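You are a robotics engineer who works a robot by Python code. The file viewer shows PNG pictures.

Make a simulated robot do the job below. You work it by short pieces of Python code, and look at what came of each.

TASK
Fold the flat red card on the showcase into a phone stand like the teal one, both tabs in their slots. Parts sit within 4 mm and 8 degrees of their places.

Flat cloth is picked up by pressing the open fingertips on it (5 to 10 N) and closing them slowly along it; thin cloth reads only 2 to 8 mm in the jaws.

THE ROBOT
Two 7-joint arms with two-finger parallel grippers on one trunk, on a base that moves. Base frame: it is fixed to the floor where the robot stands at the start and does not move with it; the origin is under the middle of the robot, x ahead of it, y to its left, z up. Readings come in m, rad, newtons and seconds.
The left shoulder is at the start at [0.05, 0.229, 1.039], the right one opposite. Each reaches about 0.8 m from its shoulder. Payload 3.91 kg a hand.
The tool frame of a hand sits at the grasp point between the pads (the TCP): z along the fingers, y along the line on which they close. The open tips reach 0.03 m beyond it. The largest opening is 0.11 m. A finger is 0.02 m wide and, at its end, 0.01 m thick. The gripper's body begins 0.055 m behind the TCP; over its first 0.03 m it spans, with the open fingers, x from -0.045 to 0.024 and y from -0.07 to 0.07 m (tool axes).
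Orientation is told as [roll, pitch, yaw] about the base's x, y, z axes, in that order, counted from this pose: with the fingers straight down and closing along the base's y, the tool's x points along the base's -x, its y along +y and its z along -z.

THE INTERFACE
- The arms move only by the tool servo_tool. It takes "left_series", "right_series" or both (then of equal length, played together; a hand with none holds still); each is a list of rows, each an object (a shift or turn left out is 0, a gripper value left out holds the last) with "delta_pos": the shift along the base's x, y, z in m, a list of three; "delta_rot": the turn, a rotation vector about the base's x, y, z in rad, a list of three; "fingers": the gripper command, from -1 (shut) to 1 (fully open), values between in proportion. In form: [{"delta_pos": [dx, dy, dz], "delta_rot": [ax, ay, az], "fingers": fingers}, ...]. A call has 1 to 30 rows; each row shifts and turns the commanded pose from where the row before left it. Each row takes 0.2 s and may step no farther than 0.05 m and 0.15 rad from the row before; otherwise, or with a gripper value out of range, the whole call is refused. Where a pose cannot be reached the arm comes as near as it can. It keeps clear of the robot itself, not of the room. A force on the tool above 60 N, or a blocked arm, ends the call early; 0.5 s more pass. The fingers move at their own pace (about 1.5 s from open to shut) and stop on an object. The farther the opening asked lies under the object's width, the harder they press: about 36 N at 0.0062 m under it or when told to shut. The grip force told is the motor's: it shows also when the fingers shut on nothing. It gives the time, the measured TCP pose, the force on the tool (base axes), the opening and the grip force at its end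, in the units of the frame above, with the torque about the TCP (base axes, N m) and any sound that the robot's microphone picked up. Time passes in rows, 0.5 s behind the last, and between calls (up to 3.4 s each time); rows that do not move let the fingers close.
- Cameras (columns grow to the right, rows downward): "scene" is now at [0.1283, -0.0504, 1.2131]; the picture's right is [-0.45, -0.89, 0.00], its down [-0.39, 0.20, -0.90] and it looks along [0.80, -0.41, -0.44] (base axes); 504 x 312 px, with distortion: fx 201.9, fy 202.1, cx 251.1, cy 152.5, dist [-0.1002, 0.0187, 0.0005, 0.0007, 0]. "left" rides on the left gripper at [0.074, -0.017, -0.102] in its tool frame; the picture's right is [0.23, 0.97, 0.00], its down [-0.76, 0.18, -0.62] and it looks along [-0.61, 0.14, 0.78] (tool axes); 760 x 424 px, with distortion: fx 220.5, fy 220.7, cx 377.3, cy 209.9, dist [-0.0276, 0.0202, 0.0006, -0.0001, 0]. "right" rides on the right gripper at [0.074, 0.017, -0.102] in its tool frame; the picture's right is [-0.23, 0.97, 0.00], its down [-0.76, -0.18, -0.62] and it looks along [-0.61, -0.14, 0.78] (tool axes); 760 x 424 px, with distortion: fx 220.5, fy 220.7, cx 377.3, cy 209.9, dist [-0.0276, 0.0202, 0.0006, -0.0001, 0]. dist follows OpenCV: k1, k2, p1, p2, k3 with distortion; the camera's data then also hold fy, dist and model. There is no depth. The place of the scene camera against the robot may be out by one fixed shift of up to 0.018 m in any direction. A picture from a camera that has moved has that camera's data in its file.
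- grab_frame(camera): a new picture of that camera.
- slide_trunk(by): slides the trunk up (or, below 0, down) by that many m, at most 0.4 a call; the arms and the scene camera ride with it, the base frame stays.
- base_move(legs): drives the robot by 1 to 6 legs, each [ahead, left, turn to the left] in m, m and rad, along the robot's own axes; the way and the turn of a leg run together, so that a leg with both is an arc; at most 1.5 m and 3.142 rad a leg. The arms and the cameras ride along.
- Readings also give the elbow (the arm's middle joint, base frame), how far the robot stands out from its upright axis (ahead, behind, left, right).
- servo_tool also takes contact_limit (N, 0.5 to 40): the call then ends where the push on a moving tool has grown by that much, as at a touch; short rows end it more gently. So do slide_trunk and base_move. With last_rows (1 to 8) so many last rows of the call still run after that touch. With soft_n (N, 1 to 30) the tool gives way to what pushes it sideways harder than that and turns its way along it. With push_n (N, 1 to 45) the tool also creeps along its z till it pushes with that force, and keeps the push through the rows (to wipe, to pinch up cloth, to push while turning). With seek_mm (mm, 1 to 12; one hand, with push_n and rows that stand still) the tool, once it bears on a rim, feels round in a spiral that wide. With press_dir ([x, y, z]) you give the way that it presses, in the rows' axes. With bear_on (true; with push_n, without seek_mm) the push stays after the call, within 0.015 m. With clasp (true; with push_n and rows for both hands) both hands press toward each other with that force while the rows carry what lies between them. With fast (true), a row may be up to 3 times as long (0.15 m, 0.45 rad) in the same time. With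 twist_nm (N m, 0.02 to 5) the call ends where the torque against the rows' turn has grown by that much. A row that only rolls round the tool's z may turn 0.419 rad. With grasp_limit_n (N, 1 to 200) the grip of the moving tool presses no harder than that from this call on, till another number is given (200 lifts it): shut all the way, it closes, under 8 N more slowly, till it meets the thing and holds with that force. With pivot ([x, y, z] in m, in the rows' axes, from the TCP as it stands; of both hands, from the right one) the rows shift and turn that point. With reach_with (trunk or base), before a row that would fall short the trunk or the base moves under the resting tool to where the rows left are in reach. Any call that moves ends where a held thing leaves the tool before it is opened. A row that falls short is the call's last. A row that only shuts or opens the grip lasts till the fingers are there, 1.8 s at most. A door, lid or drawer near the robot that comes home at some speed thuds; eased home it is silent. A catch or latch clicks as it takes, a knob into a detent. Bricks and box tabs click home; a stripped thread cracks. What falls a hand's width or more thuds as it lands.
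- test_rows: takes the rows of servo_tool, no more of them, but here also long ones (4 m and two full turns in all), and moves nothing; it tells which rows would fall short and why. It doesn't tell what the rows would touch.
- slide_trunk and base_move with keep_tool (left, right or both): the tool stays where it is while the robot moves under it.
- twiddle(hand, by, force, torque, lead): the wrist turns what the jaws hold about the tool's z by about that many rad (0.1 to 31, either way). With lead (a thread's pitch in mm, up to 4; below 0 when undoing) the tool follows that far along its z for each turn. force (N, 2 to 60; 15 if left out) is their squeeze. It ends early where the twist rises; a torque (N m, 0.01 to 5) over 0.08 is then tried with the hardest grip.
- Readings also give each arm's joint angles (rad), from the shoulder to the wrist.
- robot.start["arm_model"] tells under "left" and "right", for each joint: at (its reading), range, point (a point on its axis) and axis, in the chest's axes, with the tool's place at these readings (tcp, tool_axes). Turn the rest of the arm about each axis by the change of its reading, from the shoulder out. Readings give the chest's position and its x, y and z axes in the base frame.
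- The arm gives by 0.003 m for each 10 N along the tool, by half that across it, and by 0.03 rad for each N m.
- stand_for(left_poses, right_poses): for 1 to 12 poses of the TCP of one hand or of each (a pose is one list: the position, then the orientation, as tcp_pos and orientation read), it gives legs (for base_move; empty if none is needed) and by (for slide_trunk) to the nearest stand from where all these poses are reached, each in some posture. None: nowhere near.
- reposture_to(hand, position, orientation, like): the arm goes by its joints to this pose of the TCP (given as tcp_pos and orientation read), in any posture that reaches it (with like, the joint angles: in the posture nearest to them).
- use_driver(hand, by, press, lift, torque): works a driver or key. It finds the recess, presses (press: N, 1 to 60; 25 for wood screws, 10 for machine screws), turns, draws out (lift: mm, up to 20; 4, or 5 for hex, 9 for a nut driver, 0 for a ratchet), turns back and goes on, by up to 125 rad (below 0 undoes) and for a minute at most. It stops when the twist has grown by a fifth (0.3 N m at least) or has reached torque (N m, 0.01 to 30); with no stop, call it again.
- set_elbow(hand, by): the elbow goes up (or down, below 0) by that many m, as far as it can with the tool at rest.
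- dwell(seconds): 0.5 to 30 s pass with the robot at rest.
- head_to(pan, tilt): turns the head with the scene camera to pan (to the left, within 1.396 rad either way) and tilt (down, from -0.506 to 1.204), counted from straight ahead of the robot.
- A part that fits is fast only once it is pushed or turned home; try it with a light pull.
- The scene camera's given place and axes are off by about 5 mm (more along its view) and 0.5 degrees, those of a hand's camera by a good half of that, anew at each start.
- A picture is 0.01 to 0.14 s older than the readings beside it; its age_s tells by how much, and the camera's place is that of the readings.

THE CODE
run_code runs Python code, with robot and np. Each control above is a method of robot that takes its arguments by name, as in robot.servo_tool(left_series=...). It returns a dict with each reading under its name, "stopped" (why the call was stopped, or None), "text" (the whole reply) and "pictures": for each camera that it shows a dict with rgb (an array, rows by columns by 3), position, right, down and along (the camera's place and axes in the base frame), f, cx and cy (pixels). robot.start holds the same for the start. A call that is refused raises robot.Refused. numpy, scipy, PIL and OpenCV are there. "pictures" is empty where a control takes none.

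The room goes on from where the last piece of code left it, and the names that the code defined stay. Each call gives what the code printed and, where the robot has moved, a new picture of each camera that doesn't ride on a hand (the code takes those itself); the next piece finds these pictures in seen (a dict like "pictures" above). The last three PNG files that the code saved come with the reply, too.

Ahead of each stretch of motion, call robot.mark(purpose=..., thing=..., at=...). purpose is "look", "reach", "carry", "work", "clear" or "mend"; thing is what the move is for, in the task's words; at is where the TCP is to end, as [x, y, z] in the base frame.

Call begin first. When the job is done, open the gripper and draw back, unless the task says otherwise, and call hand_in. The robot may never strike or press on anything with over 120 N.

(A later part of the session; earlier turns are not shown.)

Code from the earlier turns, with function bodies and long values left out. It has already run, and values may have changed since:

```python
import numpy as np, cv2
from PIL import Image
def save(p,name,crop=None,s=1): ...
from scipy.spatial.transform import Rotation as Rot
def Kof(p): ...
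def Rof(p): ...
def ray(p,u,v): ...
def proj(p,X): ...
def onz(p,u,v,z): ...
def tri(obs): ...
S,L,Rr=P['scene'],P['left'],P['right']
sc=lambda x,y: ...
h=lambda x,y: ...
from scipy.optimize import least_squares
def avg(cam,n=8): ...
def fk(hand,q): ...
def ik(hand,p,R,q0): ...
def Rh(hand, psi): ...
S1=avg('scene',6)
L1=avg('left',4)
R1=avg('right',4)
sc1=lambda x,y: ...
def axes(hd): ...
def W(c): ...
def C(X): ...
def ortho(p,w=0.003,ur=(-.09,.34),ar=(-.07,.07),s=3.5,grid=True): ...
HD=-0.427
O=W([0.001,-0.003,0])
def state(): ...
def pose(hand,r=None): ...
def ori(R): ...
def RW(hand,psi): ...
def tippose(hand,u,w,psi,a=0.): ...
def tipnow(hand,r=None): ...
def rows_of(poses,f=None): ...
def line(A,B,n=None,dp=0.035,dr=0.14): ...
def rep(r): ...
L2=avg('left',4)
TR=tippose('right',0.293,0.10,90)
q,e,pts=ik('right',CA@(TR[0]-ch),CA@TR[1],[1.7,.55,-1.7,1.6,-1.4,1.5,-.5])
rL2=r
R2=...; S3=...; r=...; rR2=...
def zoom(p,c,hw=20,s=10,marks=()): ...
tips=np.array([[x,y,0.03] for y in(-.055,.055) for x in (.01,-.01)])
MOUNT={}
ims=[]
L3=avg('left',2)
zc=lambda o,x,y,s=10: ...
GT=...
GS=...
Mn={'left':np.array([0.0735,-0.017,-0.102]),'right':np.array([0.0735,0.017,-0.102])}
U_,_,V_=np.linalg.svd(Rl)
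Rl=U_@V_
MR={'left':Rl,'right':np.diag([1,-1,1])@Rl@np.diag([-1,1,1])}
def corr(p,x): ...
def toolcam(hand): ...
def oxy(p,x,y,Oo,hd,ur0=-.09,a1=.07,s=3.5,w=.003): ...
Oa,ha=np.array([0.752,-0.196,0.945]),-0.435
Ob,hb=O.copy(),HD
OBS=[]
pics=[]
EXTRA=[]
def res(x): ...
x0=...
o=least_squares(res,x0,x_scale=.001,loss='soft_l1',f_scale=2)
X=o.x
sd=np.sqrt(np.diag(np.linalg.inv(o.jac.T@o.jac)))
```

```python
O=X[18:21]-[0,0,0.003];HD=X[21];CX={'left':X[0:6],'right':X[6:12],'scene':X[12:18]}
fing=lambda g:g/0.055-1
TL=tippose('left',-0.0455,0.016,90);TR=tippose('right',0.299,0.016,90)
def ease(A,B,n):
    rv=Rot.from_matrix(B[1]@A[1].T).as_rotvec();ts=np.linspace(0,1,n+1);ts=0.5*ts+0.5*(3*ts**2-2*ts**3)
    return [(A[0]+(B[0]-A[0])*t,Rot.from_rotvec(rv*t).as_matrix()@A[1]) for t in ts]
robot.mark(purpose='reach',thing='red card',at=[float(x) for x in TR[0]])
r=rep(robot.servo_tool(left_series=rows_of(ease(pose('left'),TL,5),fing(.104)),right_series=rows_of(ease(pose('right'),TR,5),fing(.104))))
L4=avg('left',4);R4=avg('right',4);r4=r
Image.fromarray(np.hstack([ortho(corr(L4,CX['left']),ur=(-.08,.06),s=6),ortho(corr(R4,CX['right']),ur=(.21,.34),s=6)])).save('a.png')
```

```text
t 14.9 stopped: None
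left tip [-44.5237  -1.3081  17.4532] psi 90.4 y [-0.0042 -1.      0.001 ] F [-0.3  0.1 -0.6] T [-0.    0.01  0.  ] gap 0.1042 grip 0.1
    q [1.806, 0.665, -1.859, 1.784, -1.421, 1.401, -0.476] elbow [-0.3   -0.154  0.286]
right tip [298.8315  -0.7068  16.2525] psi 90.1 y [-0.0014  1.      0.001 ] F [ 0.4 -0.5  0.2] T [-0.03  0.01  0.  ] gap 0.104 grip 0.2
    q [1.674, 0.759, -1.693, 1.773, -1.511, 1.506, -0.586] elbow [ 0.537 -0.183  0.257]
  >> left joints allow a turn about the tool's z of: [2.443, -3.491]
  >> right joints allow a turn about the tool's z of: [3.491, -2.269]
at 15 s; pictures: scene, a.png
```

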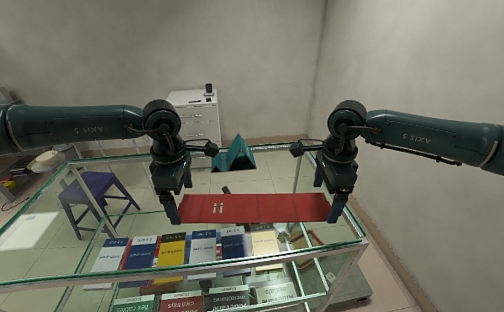

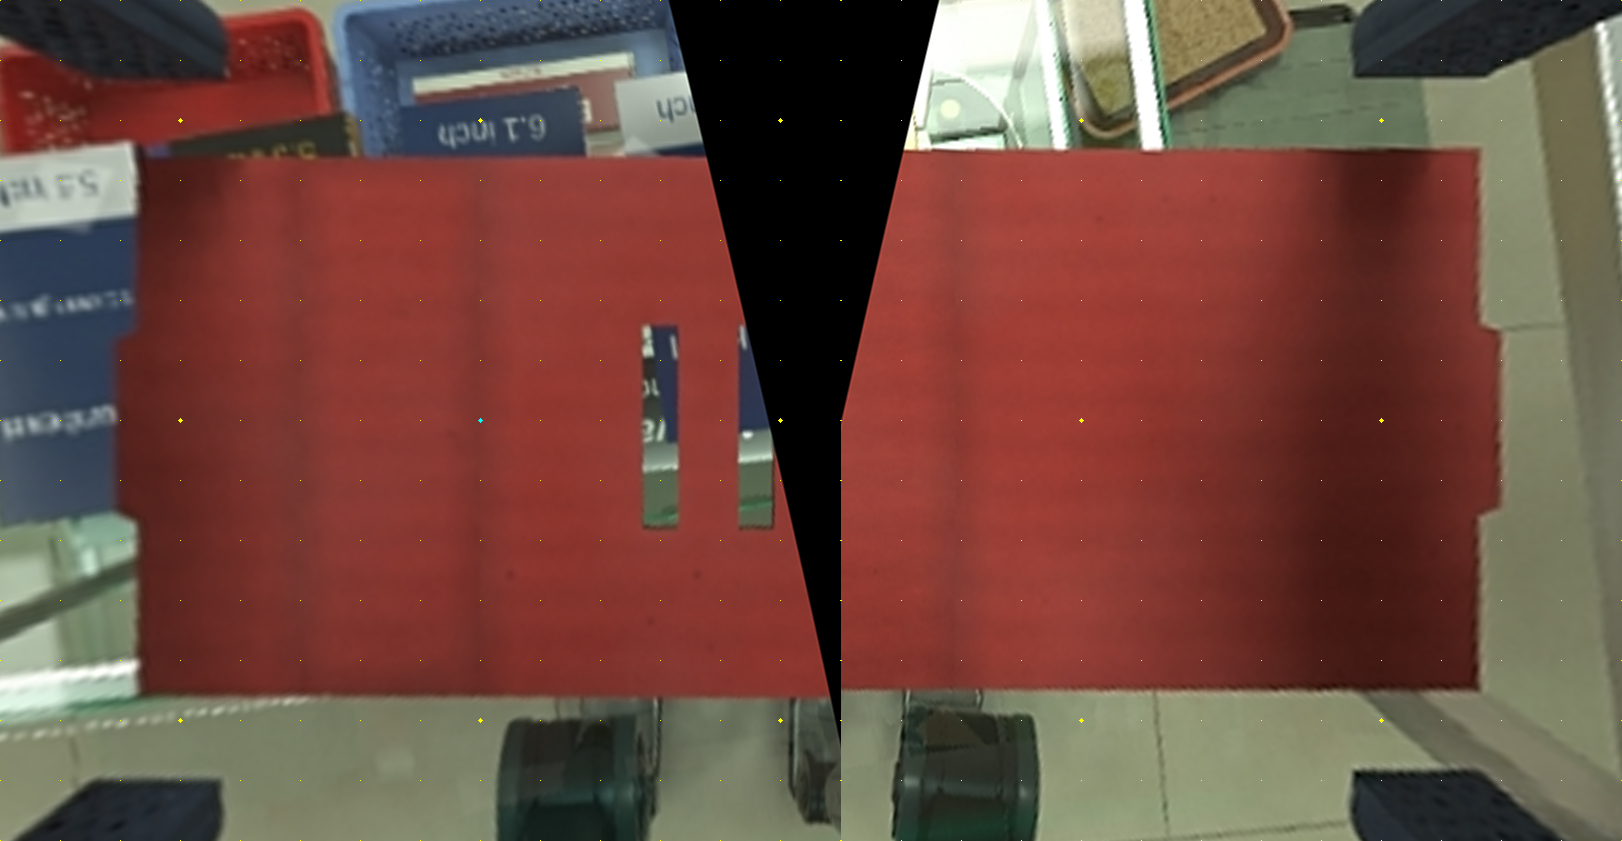

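```python
dW=lambda c:[float(x) for x in axes(HD)@np.asarray(c,float)]
steps=[4,4,3,2,1,1,.8,.8,.8,.8,.8,.8,.8]
rl=[{'delta_pos':dW([(-.0007 if i<2 else 0),0,-s*1e-3])} for i,s in enumerate(steps)]
rr=[{'delta_pos':dW([0,0,-s*1e-3])} for s in steps]
robot.mark(purpose='reach',thing='red card',at=[float(x) for x in tippose('left',-.046,0,90)[0]])
r=rep(robot.servo_tool(left_series=rl,right_series=rr,contact_limit=2.5))
```

```text
t 17.1 stopped: stopped in row 9 (right hand): the force on the tool changed by as much as was asked; the commanded pose now lies on the row's line, as far along as the tool got
left tip [-45.5206  -0.549    1.6532] psi 90.4 y [-0.0042 -1.      0.001 ] F [0.6 0.5 0.2] T [0.01 0.04 0.01] gap 0.1042 grip 0.0
    q [1.778, 0.667, -1.871, 1.785, -1.449, 1.377, -0.473] elbow [-0.299 -0.148  0.282]
right tip [298.1085   0.1748   1.6525] psi 90.1 y [-0.0014  1.      0.001 ] F [-0.7 -0.4 -0.4] T [-0.04  0.02 -0.01] gap 0.104 grip 0.1
    q [1.646, 0.759, -1.703, 1.768, -1.534, 1.482, -0.588] elbow [ 0.537 -0.18   0.246]
  >> left joints allow a turn about the tool's z of: [2.443, -3.491]
  >> right joints allow a turn about the tool's z of: [3.491, -2.269]
  >> stopped in row 9 (right hand): the force on the tool changed by as much as was asked; the commanded pose now lies on the row's line, as far along as the tool got
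at 17 s; pictures: scene
```

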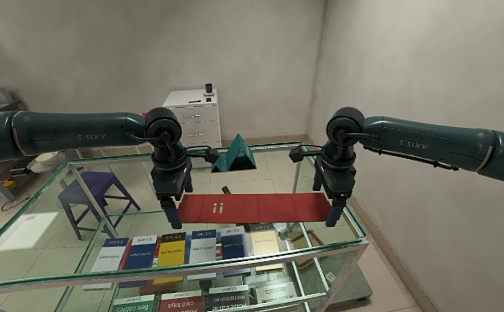

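```python
L5=avg('left',4);R5=avg('right',4);r5=r
Image.fromarray(np.hstack([ortho(corr(L5,CX['left']),ur=(-.08,.06),s=6),ortho(corr(R5,CX['right']),ur=(.21,.34),s=6)])).save('a.png')
for p,rr_,hand in((L4,r4,'left'),(L5,r5,'left'),(R4,r4,'right'),(R5,r5,'right')):
    R=Rof(p)@MR[hand].T;t=p['position']-R@Mn[hand];print(hand,C(t+0.03*R[:,2])*1e3,R[:,2]@axes(HD))
    ch=np.array(rr_['chest position']);CA=np.array(rr_['chest axes']);t,R,_,_=fk(hand,rr_[hand+'_joint angles']);print('  fk',C(ch+CA.T@(t+.03*R[:,2]))*1e3,(CA.T@R[:,2])@axes(HD),ch,CA[0])
```

```text
left [-44.6552  -0.0461  17.8881] [-0.0073  0.0004 -1.    ]
  fk [-43.2125   1.1754  17.0625] [-0.0063  0.0004 -1.    ] [ 0.2934 -0.0925  1.1686] [ 0.9035 -0.4285  0.0001]
left [-45.4933   0.2503   2.3443] [-0.0057  0.0019 -1.    ]
  fk [-44.8882   1.2138   1.7982] [-0.0069  0.0003 -1.    ] [ 0.2935 -0.0925  1.1685] [ 0.9035 -0.4285  0.    ]
right [298.3628   0.9886  16.6127] [ 0.0029  0.0032 -1.    ]
  fk [297.7616   1.0825  16.2568] [ 0.002   0.0028 -1.    ] [ 0.2934 -0.0925  1.1686] [ 0.9035 -0.4285  0.0001]
right [298.0315   2.6767   1.6117] [ 0.001   0.0006 -1.    ]
  fk [298.751    1.769    1.4088] [ 0.0012  0.0005 -1.    ] [ 0.2935 -0.0925  1.1685] [ 0.9035 -0.4285  0.    ]
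at 17 s; pictures: a.png
```

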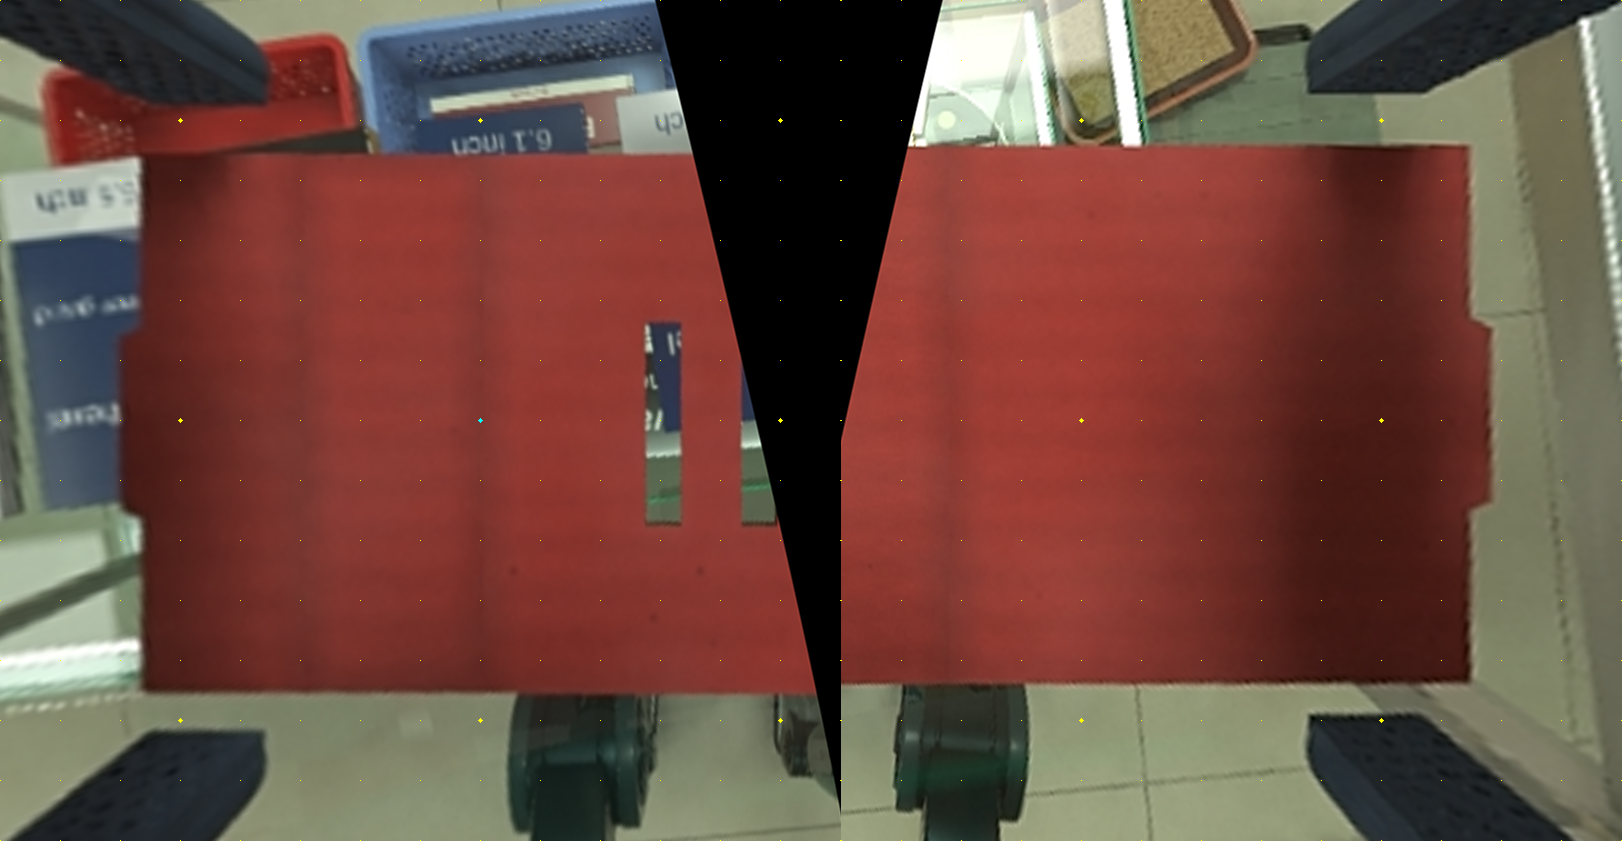

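```python
rl=[{'delta_pos':dW([0,-.0007,-.0014]),'delta_rot':dW([0,-0.006,0]),'fingers':fing(.097)},{},{},{},{}]
rr=[{'delta_pos':dW([0,-.0016,-.001]),'fingers':fing(.097)},{},{},{},{}]
r=rep(robot.servo_tool(left_series=rl,right_series=rr))
print(r.keys())
```

```text
t 18.2 stopped: None
left tip [-46.3851  -1.1734   1.4525] psi 89.9 y [-0.0052 -1.     -0.002 ] F [-0.3 -0.3  3.1] T [0.01 0.07 0.01] gap 0.0967 grip 0.0
    q [1.777, 0.674, -1.871, 1.791, -1.449, 1.37, -0.475] elbow [-0.299 -0.151  0.28 ]
right tip [298.5001  -2.2297   1.9525] psi 90.1 y [-0.0014  1.     -0.001 ] F [0.6 0.8 3.1] T [-0.09  0.03  0.02] gap 0.0968 grip 0.0
    q [1.646, 0.763, -1.703, 1.778, -1.534, 1.482, -0.583] elbow [ 0.537 -0.182  0.25 ]
  >> left_mean force: [0.24, 0.36, 2.46]
  >> right_mean force: [0.47, -0.75, 2.13]
  >> left joints allow a turn about the tool's z of: [2.443, -3.491]
  >> right joints allow a turn about the tool's z of: [3.491, -2.269]
dict_keys(['stopped', 'text', 'time', 'left_tcp_pos', 'left_orientation', 'left_ft_force', 'left_mean force', 'left_torque', 'left_finger_gap', 'left_finger_force', 'left_joint angles', 'left_elbow', 'right_tcp_pos', 'right_orientation', 'right_ft_force', 'right_mean force', 'right_torque', 'right_finger_gap', 'right_finger_force', 'right_joint angles', 'right_elbow', "left joints allow a turn about the tool's z of", "right joints allow a turn about the tool's z of", 'trunk travel left (down, up)', 'robot x, y, heading', 'stands out', 'chest position', 'chest axes', 'head pan, tilt', 'pictures'])
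at 18 s; pictures: scene
```

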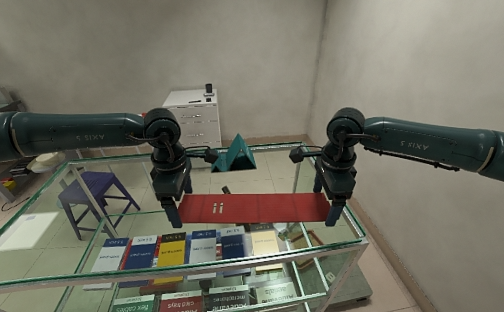

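```python
O=O+[0,0,0.0014]
robot.mark(purpose='reach',thing='red card',at=[float(x) for x in pose('left')[0]])
r=rep(robot.servo_tool(left_series=[{'fingers':-1},{},{},{}],right_series=[{'fingers':-1},{},{},{}],grasp_limit_n=12))
L6=avg('left',4);R6=avg('right',4);r6=r
Image.fromarray(np.hstack([ortho(corr(L6,CX['left']),w=.0025,ur=(-.08,.06),s=6),ortho(corr(R6,CX['right']),w=.0025,ur=(.21,.34),s=6)])).save('a.png')
save(L6,'b.png',(270,110,470,230),7)
```

```text
t 19.8 stopped: None
left tip [-46.4151  -1.1733   0.0525] psi 90.0 y [-0.0052 -1.     -0.002 ] F [-0.7  0.9  1.7] T [ 0.05 -0.01 -0.22] gap 0.0888 grip 9.8
    q [1.777, 0.674, -1.871, 1.789, -1.449, 1.372, -0.473] elbow [-0.297 -0.152  0.276]
right tip [298.2887  -2.6262   0.5525] psi 90.0 y [-0.0014  1.     -0.001 ] F [-0.  -2.2  2.6] T [0.   0.   0.03] gap 0.089 grip 10.6
    q [1.646, 0.764, -1.702, 1.778, -1.534, 1.482, -0.583] elbow [ 0.537 -0.182  0.249]
  >> left_mean force: [0.26, -0.03, 2.59]
  >> right_mean force: [-0.36, -0.4, 2.54]
  >> left joints allow a turn about the tool's z of: [2.443, -3.491]
  >> right joints allow a turn about the tool's z of: [3.491, -2.269]
at 20 s; pictures: scene, a.png, b.png
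```

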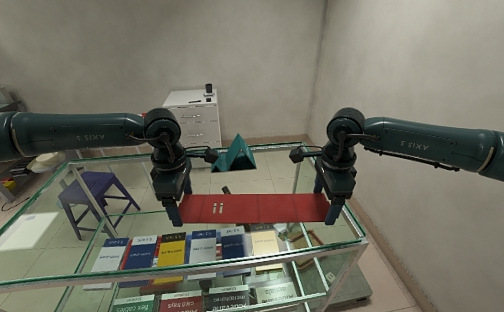

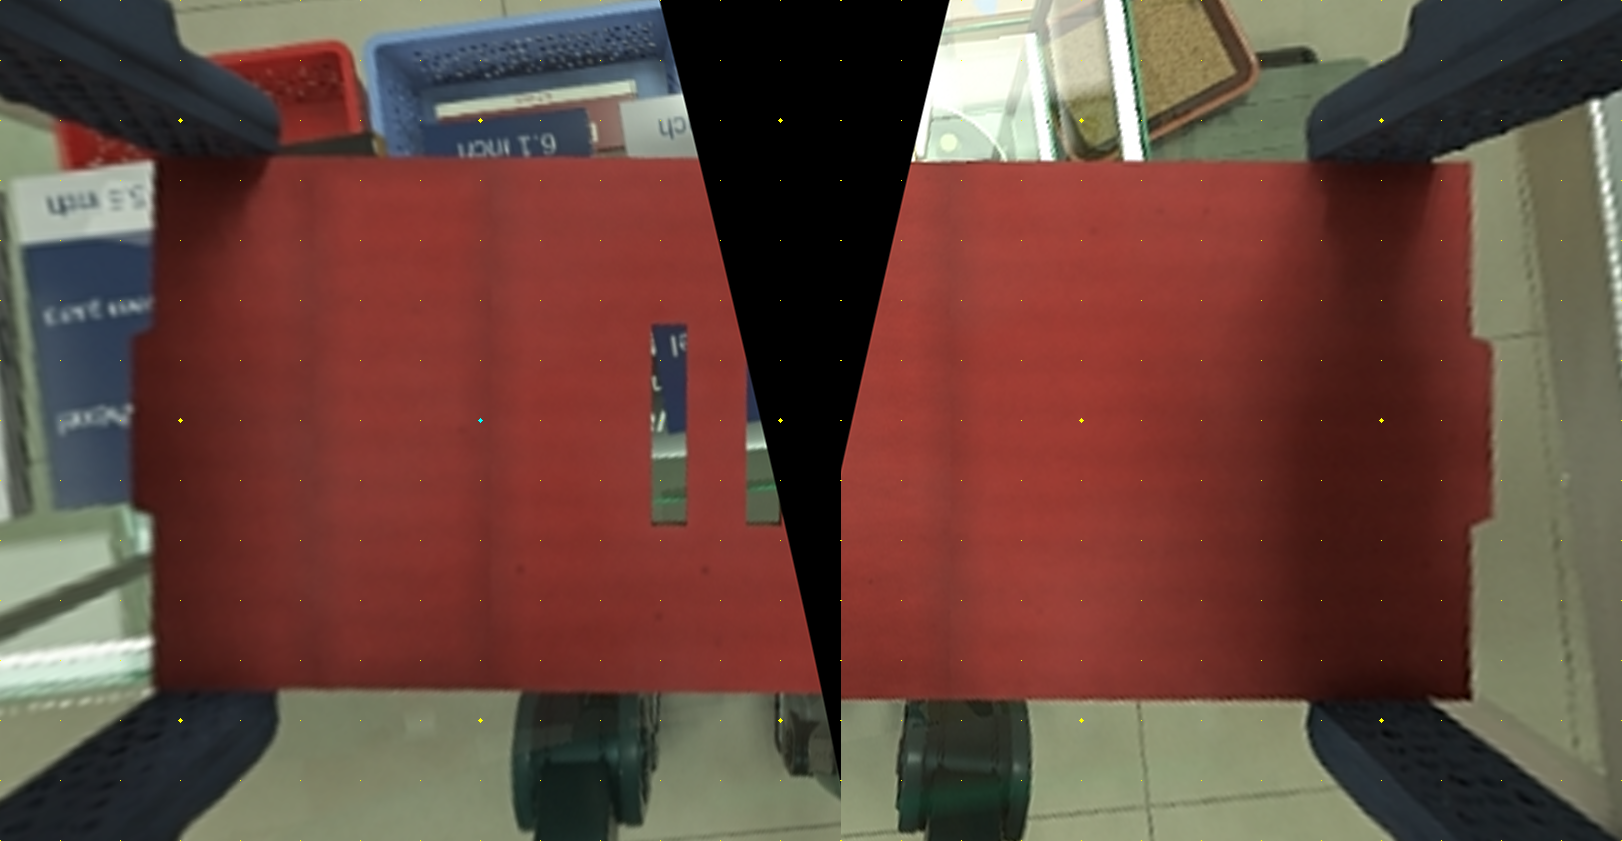

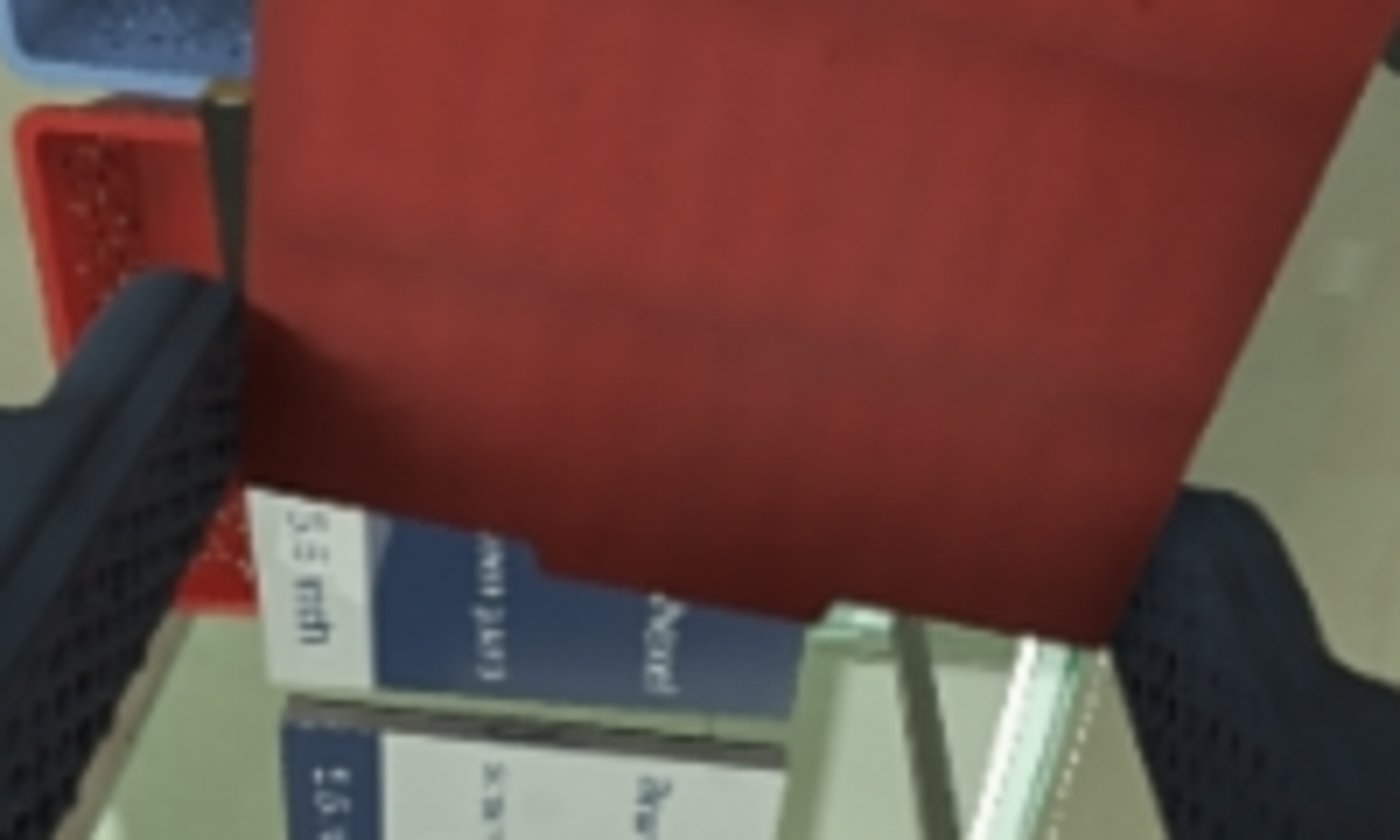

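```python
def rot2(v,deg,hand):  # fold sense in the (u,w) plane
    t=np.radians(deg)*(-1 if hand=='left' else 1);c,s=np.cos(t),np.sin(t)
    return np.array([c*v[0]-s*v[1],s*v[0]+c*v[1]])
H2=np.array([0,0.002]);t0=np.array([-0.0456,0.])
ang=[0,3,8,14,20,26,32,38,43,47,50]
ps=[]
for a in ang:
    t=H2+rot2(t0-H2,a,'left');ps.append(tippose('left',t[0],t[1]-(0.0007 if a==0 else 0),90+a))
rows=rows_of(ps)
tt=robot.test_rows(left_series=rows)['text'];print(tt)
if 'every row is in reach' in tt:
    robot.mark(purpose='work',thing='red card',at=[float(x) for x in ps[-1][0]])
    r=rep(robot.servo_tool(left_series=rows+[{},{},{}]))
    L7=avg('left',4);S7=avg('scene',4);r7=r
    save(L7,'a.png',None,2);save(S7,'b.png',(130,100,370,250),6)
```

```text
every row is in reach
t 22.5 stopped: None
left tip [-32.3406  -0.8963  36.7458] psi 140.2 y [-0.0002 -1.     -0.0026] F [-4.   0.4  0.4] T [-0.07  0.11  0.15] gap 0.0888 grip 9.9
    q [1.897, 0.005, -2.189, 1.436, -1.382, 1.883, -0.316] elbow [-0.104 -0.109  0.32 ]
right tip [299.432   -1.6701   0.4527] psi 90.2 y [-0.0004  1.      0.001 ] F [4.  0.3 4. ] T [ 0.02 -0.06  0.03] gap 0.089 grip 10.2
    q [1.646, 0.766, -1.703, 1.778, -1.536, 1.485, -0.585] elbow [ 0.537 -0.182  0.249]
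  >> left_mean force: [2.68, 4.02, 0.86]
  >> right_mean force: [-2.34, -3.53, 3.27]
  >> left joints allow a turn about the tool's z of: [2.618, -3.316]
at 23 s; pictures: scene, a.png, b.png
```

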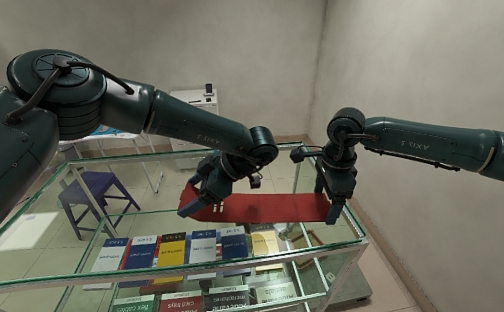

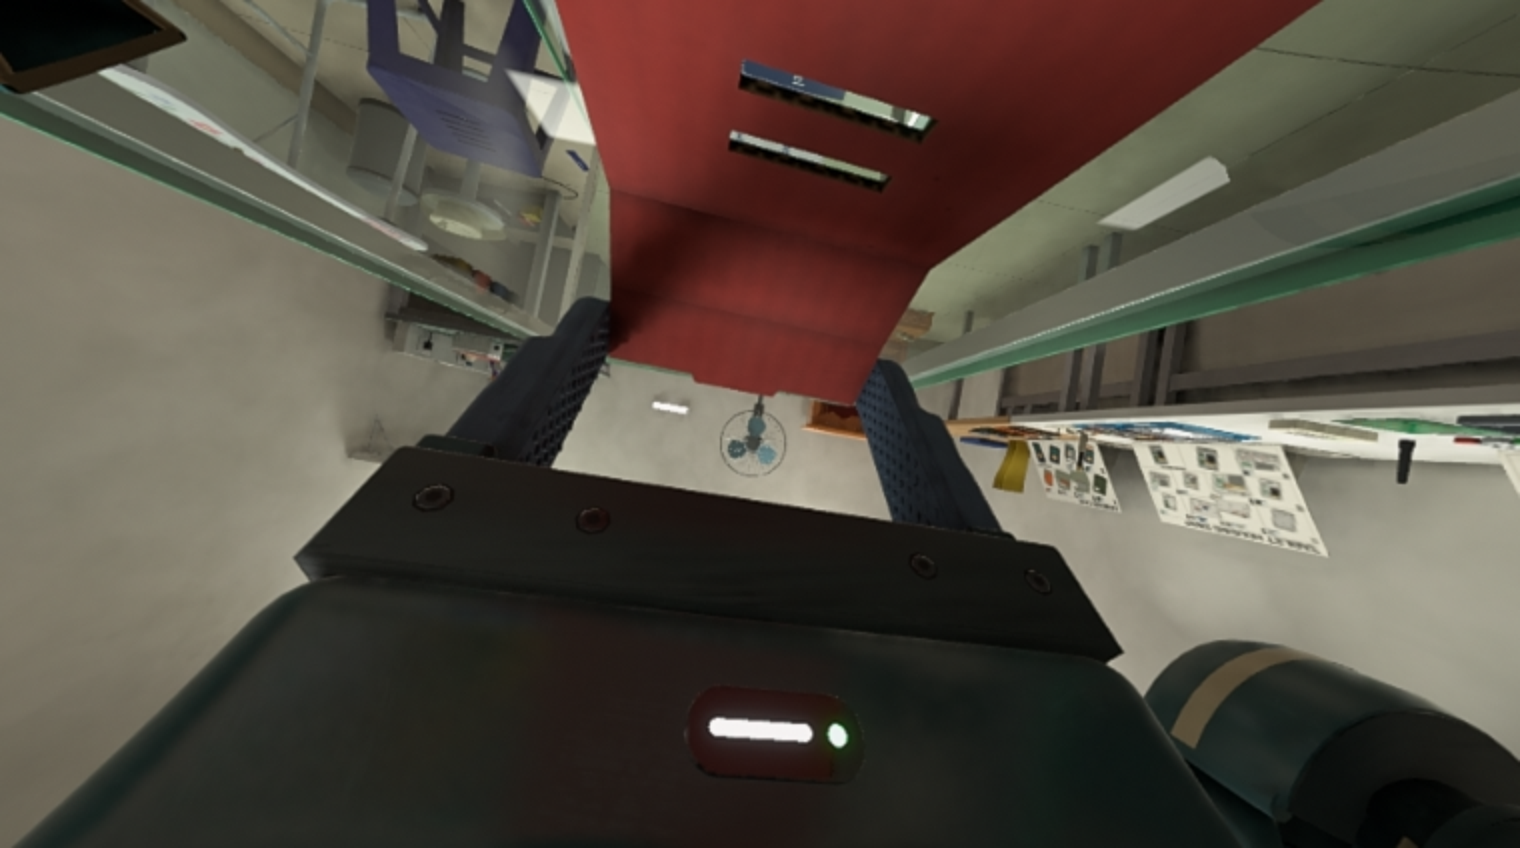

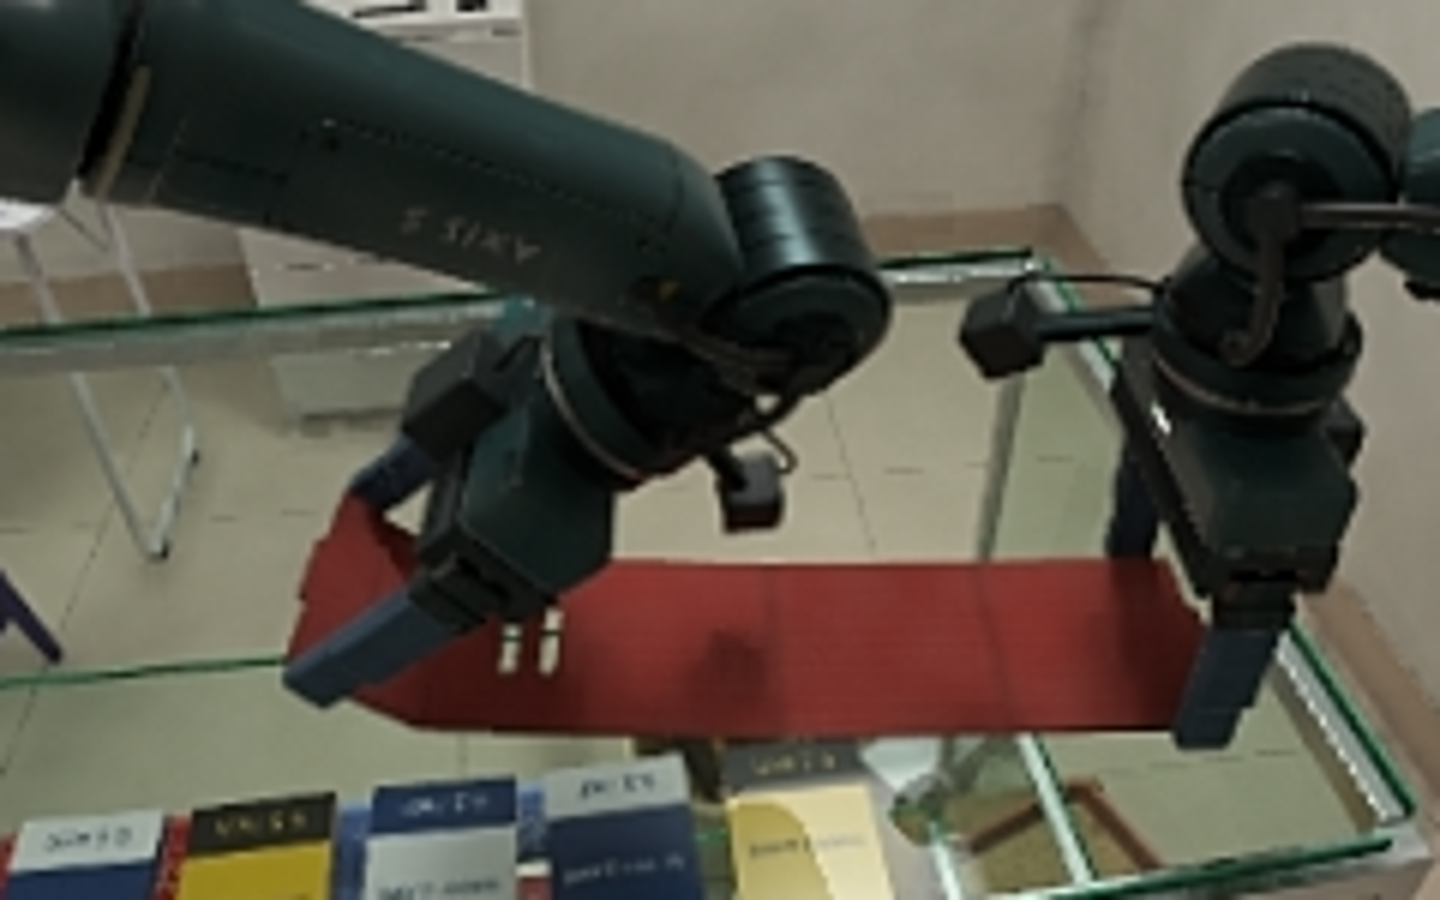

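```python
WD=0.0893
def pair(p,near,far,wd=None):
    wd=wd or WD
    f=lambda x:np.r_[proj(p,W([x[0],x[1]-wd/2,x[2]]))[0]-near,proj(p,W([x[0],x[1]+wd/2,x[2]]))[0]-far]
    o=least_squares(f,ona(p,*near,-wd/2)*[1,0,1],x_scale=.001);return o.x*1e3,o.fun.round(1)
def ona(p,u,v,a):
    o,d=ray(p,u,v);o=C(o);d=d@axes(HD);return o+d*(a-o[1])/d[1]
def side(p,a,ur,wr,s=8,gam=0.7):
    us=np.arange(ur[0],ur[1]-1e-9,1e-3/s);ws=np.arange(wr[1],wr[0]+1e-9,-1e-3/s)
    U,Wv=np.meshgrid(us,ws);q=proj(p,W(np.c_[U.ravel(),np.full(U.size,a),Wv.ravel()])).astype(np.float32)
    im=cv2.remap(p['rgb'],q[:,0].reshape(U.shape),q[:,1].reshape(U.shape),cv2.INTER_CUBIC)
    im=(255*(im/255.)**gam).astype(np.uint8)
    for u in range(int(np.ceil(ur[0]*100)),int(ur[1]*100)+1):
        for w in range(int(np.ceil(wr[0]*100)),int(wr[1]*100)+1):
            cv2.circle(im,(int(round((u/100-ur[0])*1e3*s)),int(round((wr[1]-w/100)*1e3*s))),3 if (u%5==0 and w%5==0) else 1,(255,255,0) if (u or w) else (0,255,255),-1)
    return im
c=corr(L7,CX['left'])
for n,a,b in(('c2',(929,269),(611,190)),('c1',(884,346),(611,291)),('end',(857,405),(607,356))): print(n,pair(c,h(*a),h(*b)))
print('tab',pair(c,h(775,397),h(693,379),.029))
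print('s1 left wall top',pair(c,h(881,192),h(728,151),.0333),'right',pair(c,h(891,176),h(729,129),.0333))
print('s2 left wall top',pair(c,h(921,142),h(738,87),.0333),'right',pair(c,h(939,120),h(743,59),.0333))
Image.fromarray(side(c,-WD/2-.0005,(-.07,.06),(-.01,.07),10)).save('a.png')
save(L7,'b.png',(355,20,480,110),10)
```

```text
c2 (array([ 1.1924, -0.5322,  7.428 ]), array([-0.1,  0.5,  0.1, -0.4]))
c1 (array([-21.3528,  -0.5885,  26.6553]), array([-0.3,  1.3,  0.3, -1.2]))
end (array([-35.69  ,  -0.3015,  45.3898]), array([-0. ,  0.1,  0. , -0.1]))
tab (array([-33.7946,   0.4378,  48.0457]), array([ 0.1, -0.5, -0.1,  0.5]))
s1 left wall top (array([29.375 , -0.3147,  7.2567]), array([-0.1,  0.4,  0.1, -0.4])) right (array([35.012 ,  0.1761,  6.8438]), array([ 0. , -0.1, -0. ,  0.1]))
s2 left wall top (array([45.5474, -0.2806,  6.6135]), array([-0. ,  0.1,  0. , -0.1])) right (array([50.9479, -0.3729,  6.3603]), array([-0. ,  0.2,  0. , -0.1]))
at 23 s; pictures: a.png, b.png
```

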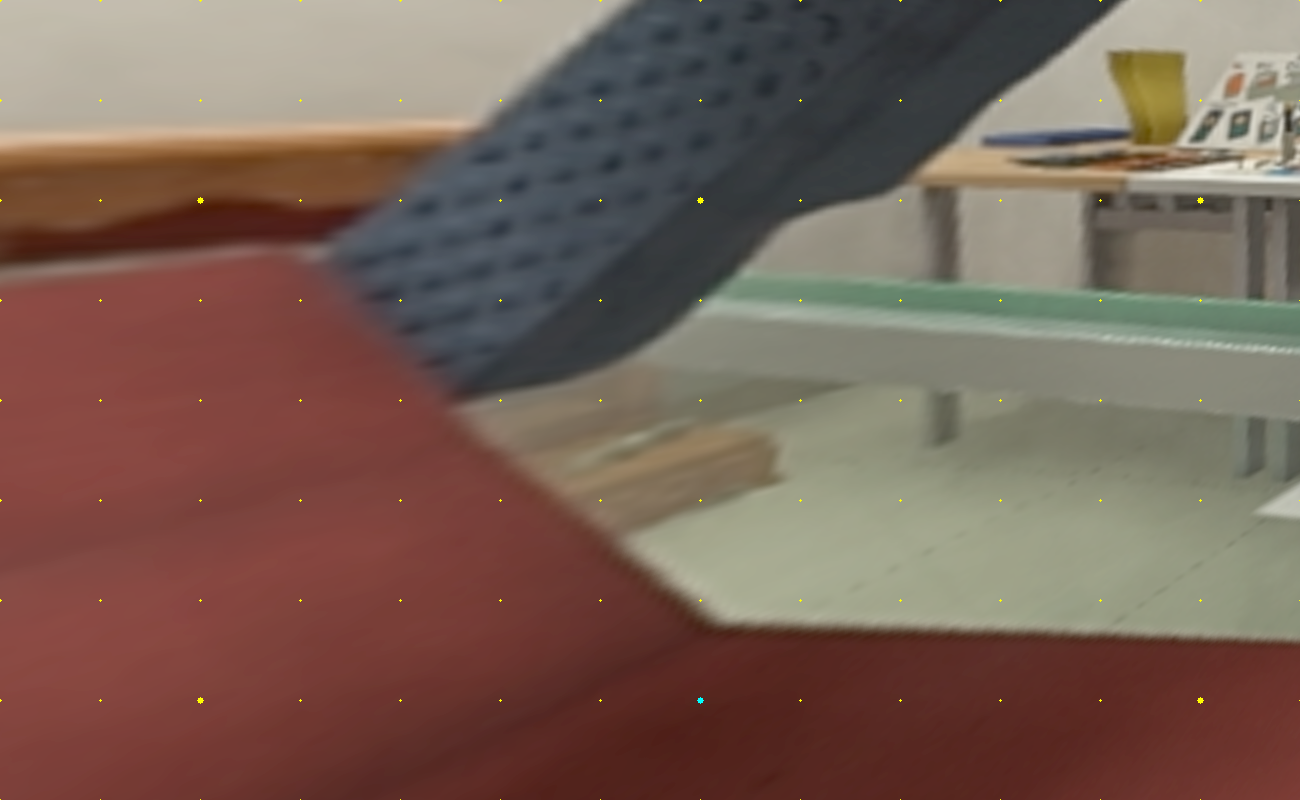

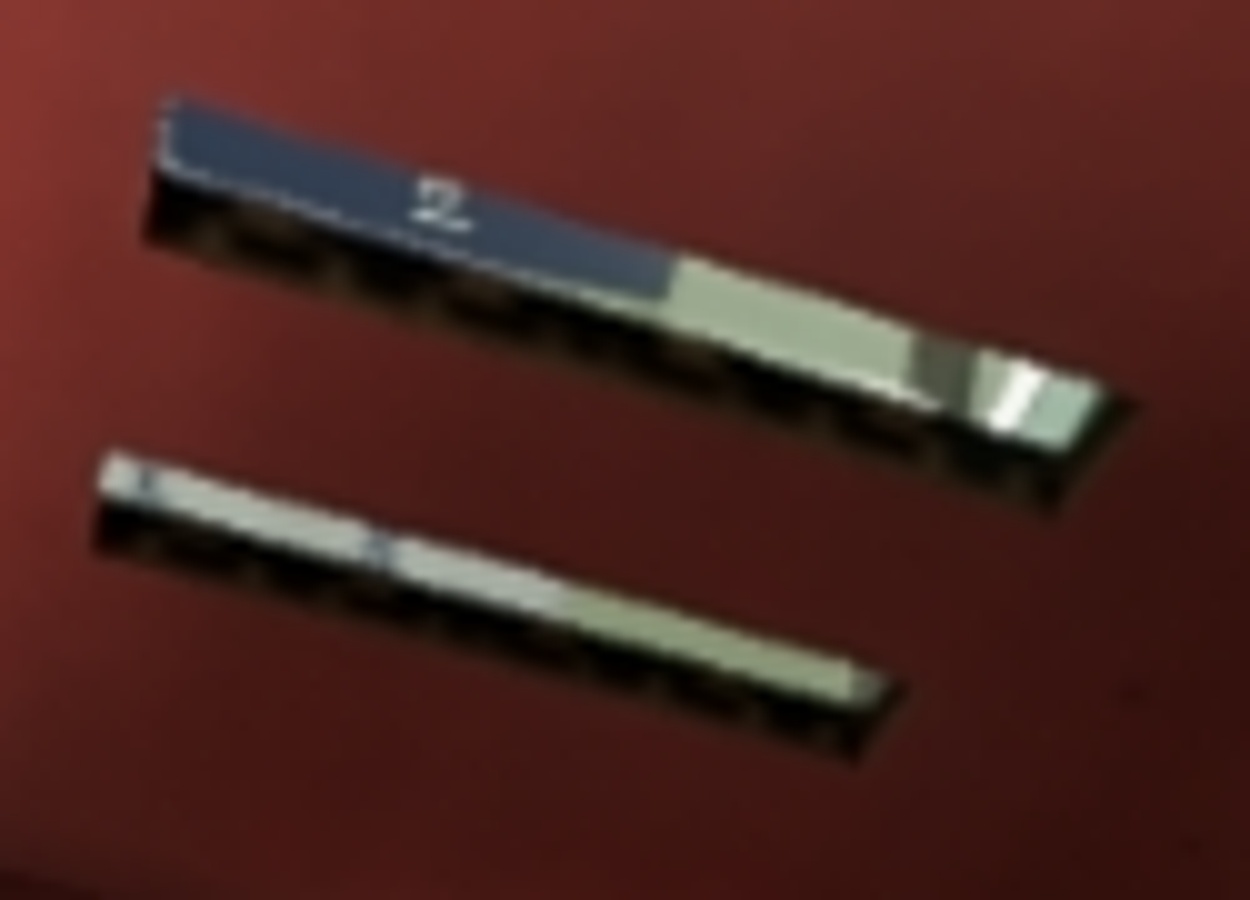

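```python
rl=[{'fingers':-1,'delta_pos':dW([.0003,0,0])},{'delta_pos':dW([.002,0,0])},{'delta_pos':dW([.003,0,0])},{'delta_pos':dW([.003,0,0])},{'delta_pos':dW([.0017,0,0.0005])}]
tt=robot.test_rows(left_series=rl)['text'];print(tt)
if 'every row is in reach' in tt:
    robot.mark(purpose='work',thing='red card',at=[float(x) for x in pose('left')[0]+dW([.01,0,0])])
    r=rep(robot.servo_tool(left_series=rl+[{},{},{}],right_series=[{'fingers':-1}]+[{}]*7,grasp_limit_n=22))
    L8=avg('left',3);r8=r
    save(L8,'a.png',None,2)
    Image.fromarray(side(corr(L8,CX['left']),-WD/2-.0005,(-.07,.06),(-.01,.07),10)).save('b.png')
```

```text
every row is in reach
t 24.2 stopped: None
left tip [-26.584   -0.489   38.1539] psi 140.7 y [ 0.0015 -1.     -0.0019] F [-8.1  0.5  1.4] T [-0.07  0.31  0.11] gap 0.0891 grip 20.6
    q [1.892, -0.017, -2.185, 1.41, -1.381, 1.897, -0.319] elbow [-0.098 -0.108  0.318]
right tip [301.791   -3.0253   0.9527] psi 90.2 y [0.0016 1.     0.001 ] F [5.6 0.2 3.8] T [-0.   -0.09  0.01] gap 0.0889 grip 20.1
    q [1.646, 0.77, -1.703, 1.778, -1.536, 1.485, -0.586] elbow [ 0.536 -0.182  0.246]
  >> left_mean force: [4.23, 6.93, 1.01]
  >> right_mean force: [-3.35, -5.44, 3.68]
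  >> left joints allow a turn about the tool's z of: [2.618, -3.316]
  >> right joints allow a turn about the tool's z of: [3.491, -2.269]
at 24 s; pictures: scene, a.png, b.png
```

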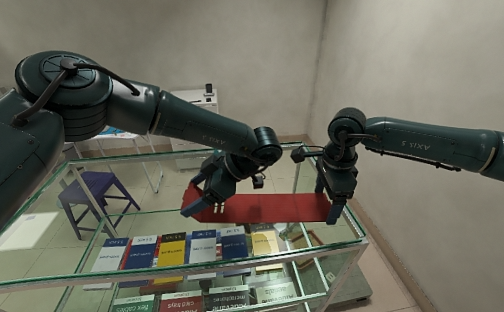

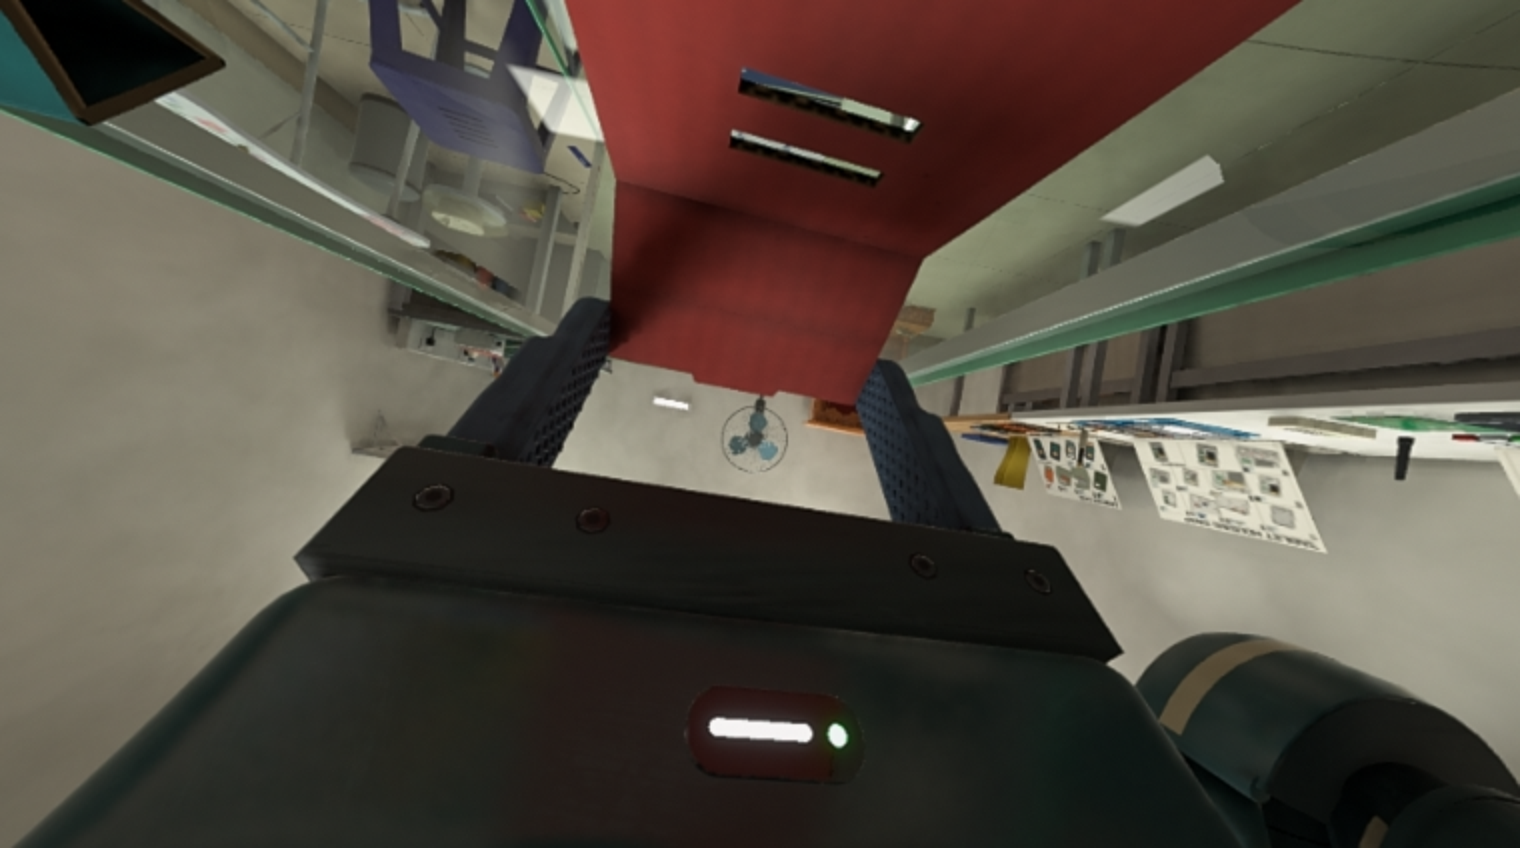

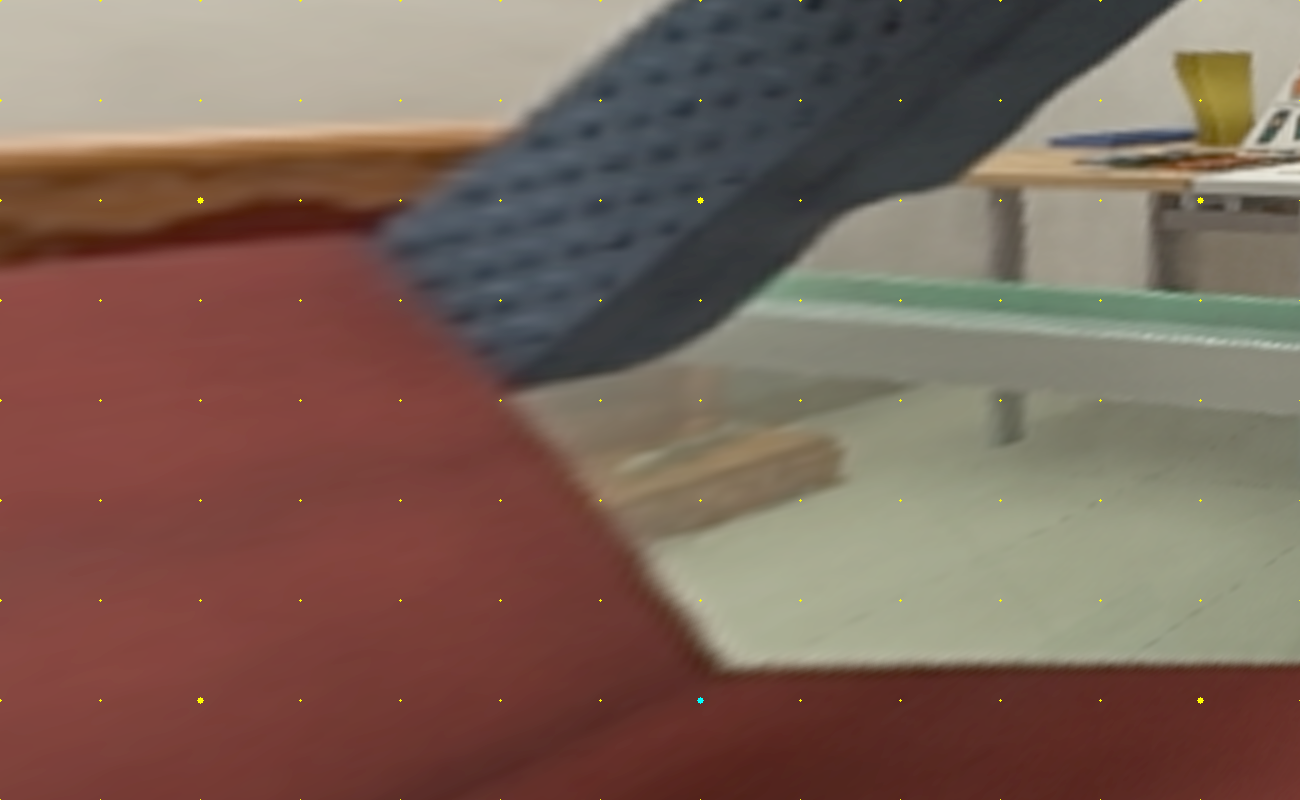

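```python
def path(hand,keys,n,a=0.):
    keys=np.array(keys,float);ts=np.linspace(0,1,n+1);ts=0.6*ts+0.4*(3*ts**2-2*ts**3)
    from scipy.interpolate import PchipInterpolator
    f=PchipInterpolator(np.linspace(0,1,len(keys)),keys,axis=0)
    return [tippose(hand,*f(t),a=a) for t in ts]
ps=path('left',[(-.0265,.037,140),(-.032,.035,92),(-.037,.031,45)],15)
rows=[{'delta_pos':dW([-.003,0,0.0005])},{'delta_pos':dW([-.002,0,0]),'fingers':fing(.103)},{}]+rows_of(ps)
tt=robot.test_rows(left_series=rows)['text'];print(tt)
if 'every row is in reach' in tt:
    robot.mark(purpose='reach',thing='red card',at=[float(x) for x in ps[-1][0]])
    r=rep(robot.servo_tool(left_series=rows))
    L9=avg('left',3);r9=r;S9=avg('scene',3)
    save(L9,'a.png',None,2)
    Image.fromarray(np.vstack([side(corr(L9,CX['left']),-WD/2-.0005,(-.08,.06),(-.01,.06),8),side(corr(S9,CX['scene']),-WD/2-.0005,(-.08,.06),(-.01,.06),8)])).save('b.png')
```

```text
every row is in reach
t 28.2 stopped: None
left tip [-37.2956  -0.1566  32.0311] psi 45.0 y [-0.0026 -1.     -0.0035] F [ 0.  -0.1 -0.7] T [0.01 0.02 0.  ] gap 0.1031 grip 0.0
    q [1.567, 1.056, -1.7, 1.792, -0.927, 0.958, -1.073] elbow [-0.385 -0.228  0.227]
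right tip [299.7794  -1.2017   0.6526] psi 89.8 y [0.0016 1.     0.001 ] F [ 0.9 -0.3  2.7] T [-0.03 -0.03 -0.01] gap 0.0889 grip 20.6
    q [1.648, 0.766, -1.7, 1.778, -1.532, 1.484, -0.585] elbow [ 0.536 -0.182  0.246]
  >> left joints allow a turn about the tool's z of: [1.92, -4.538]
at 28 s; pictures: scene, a.png, b.png
```

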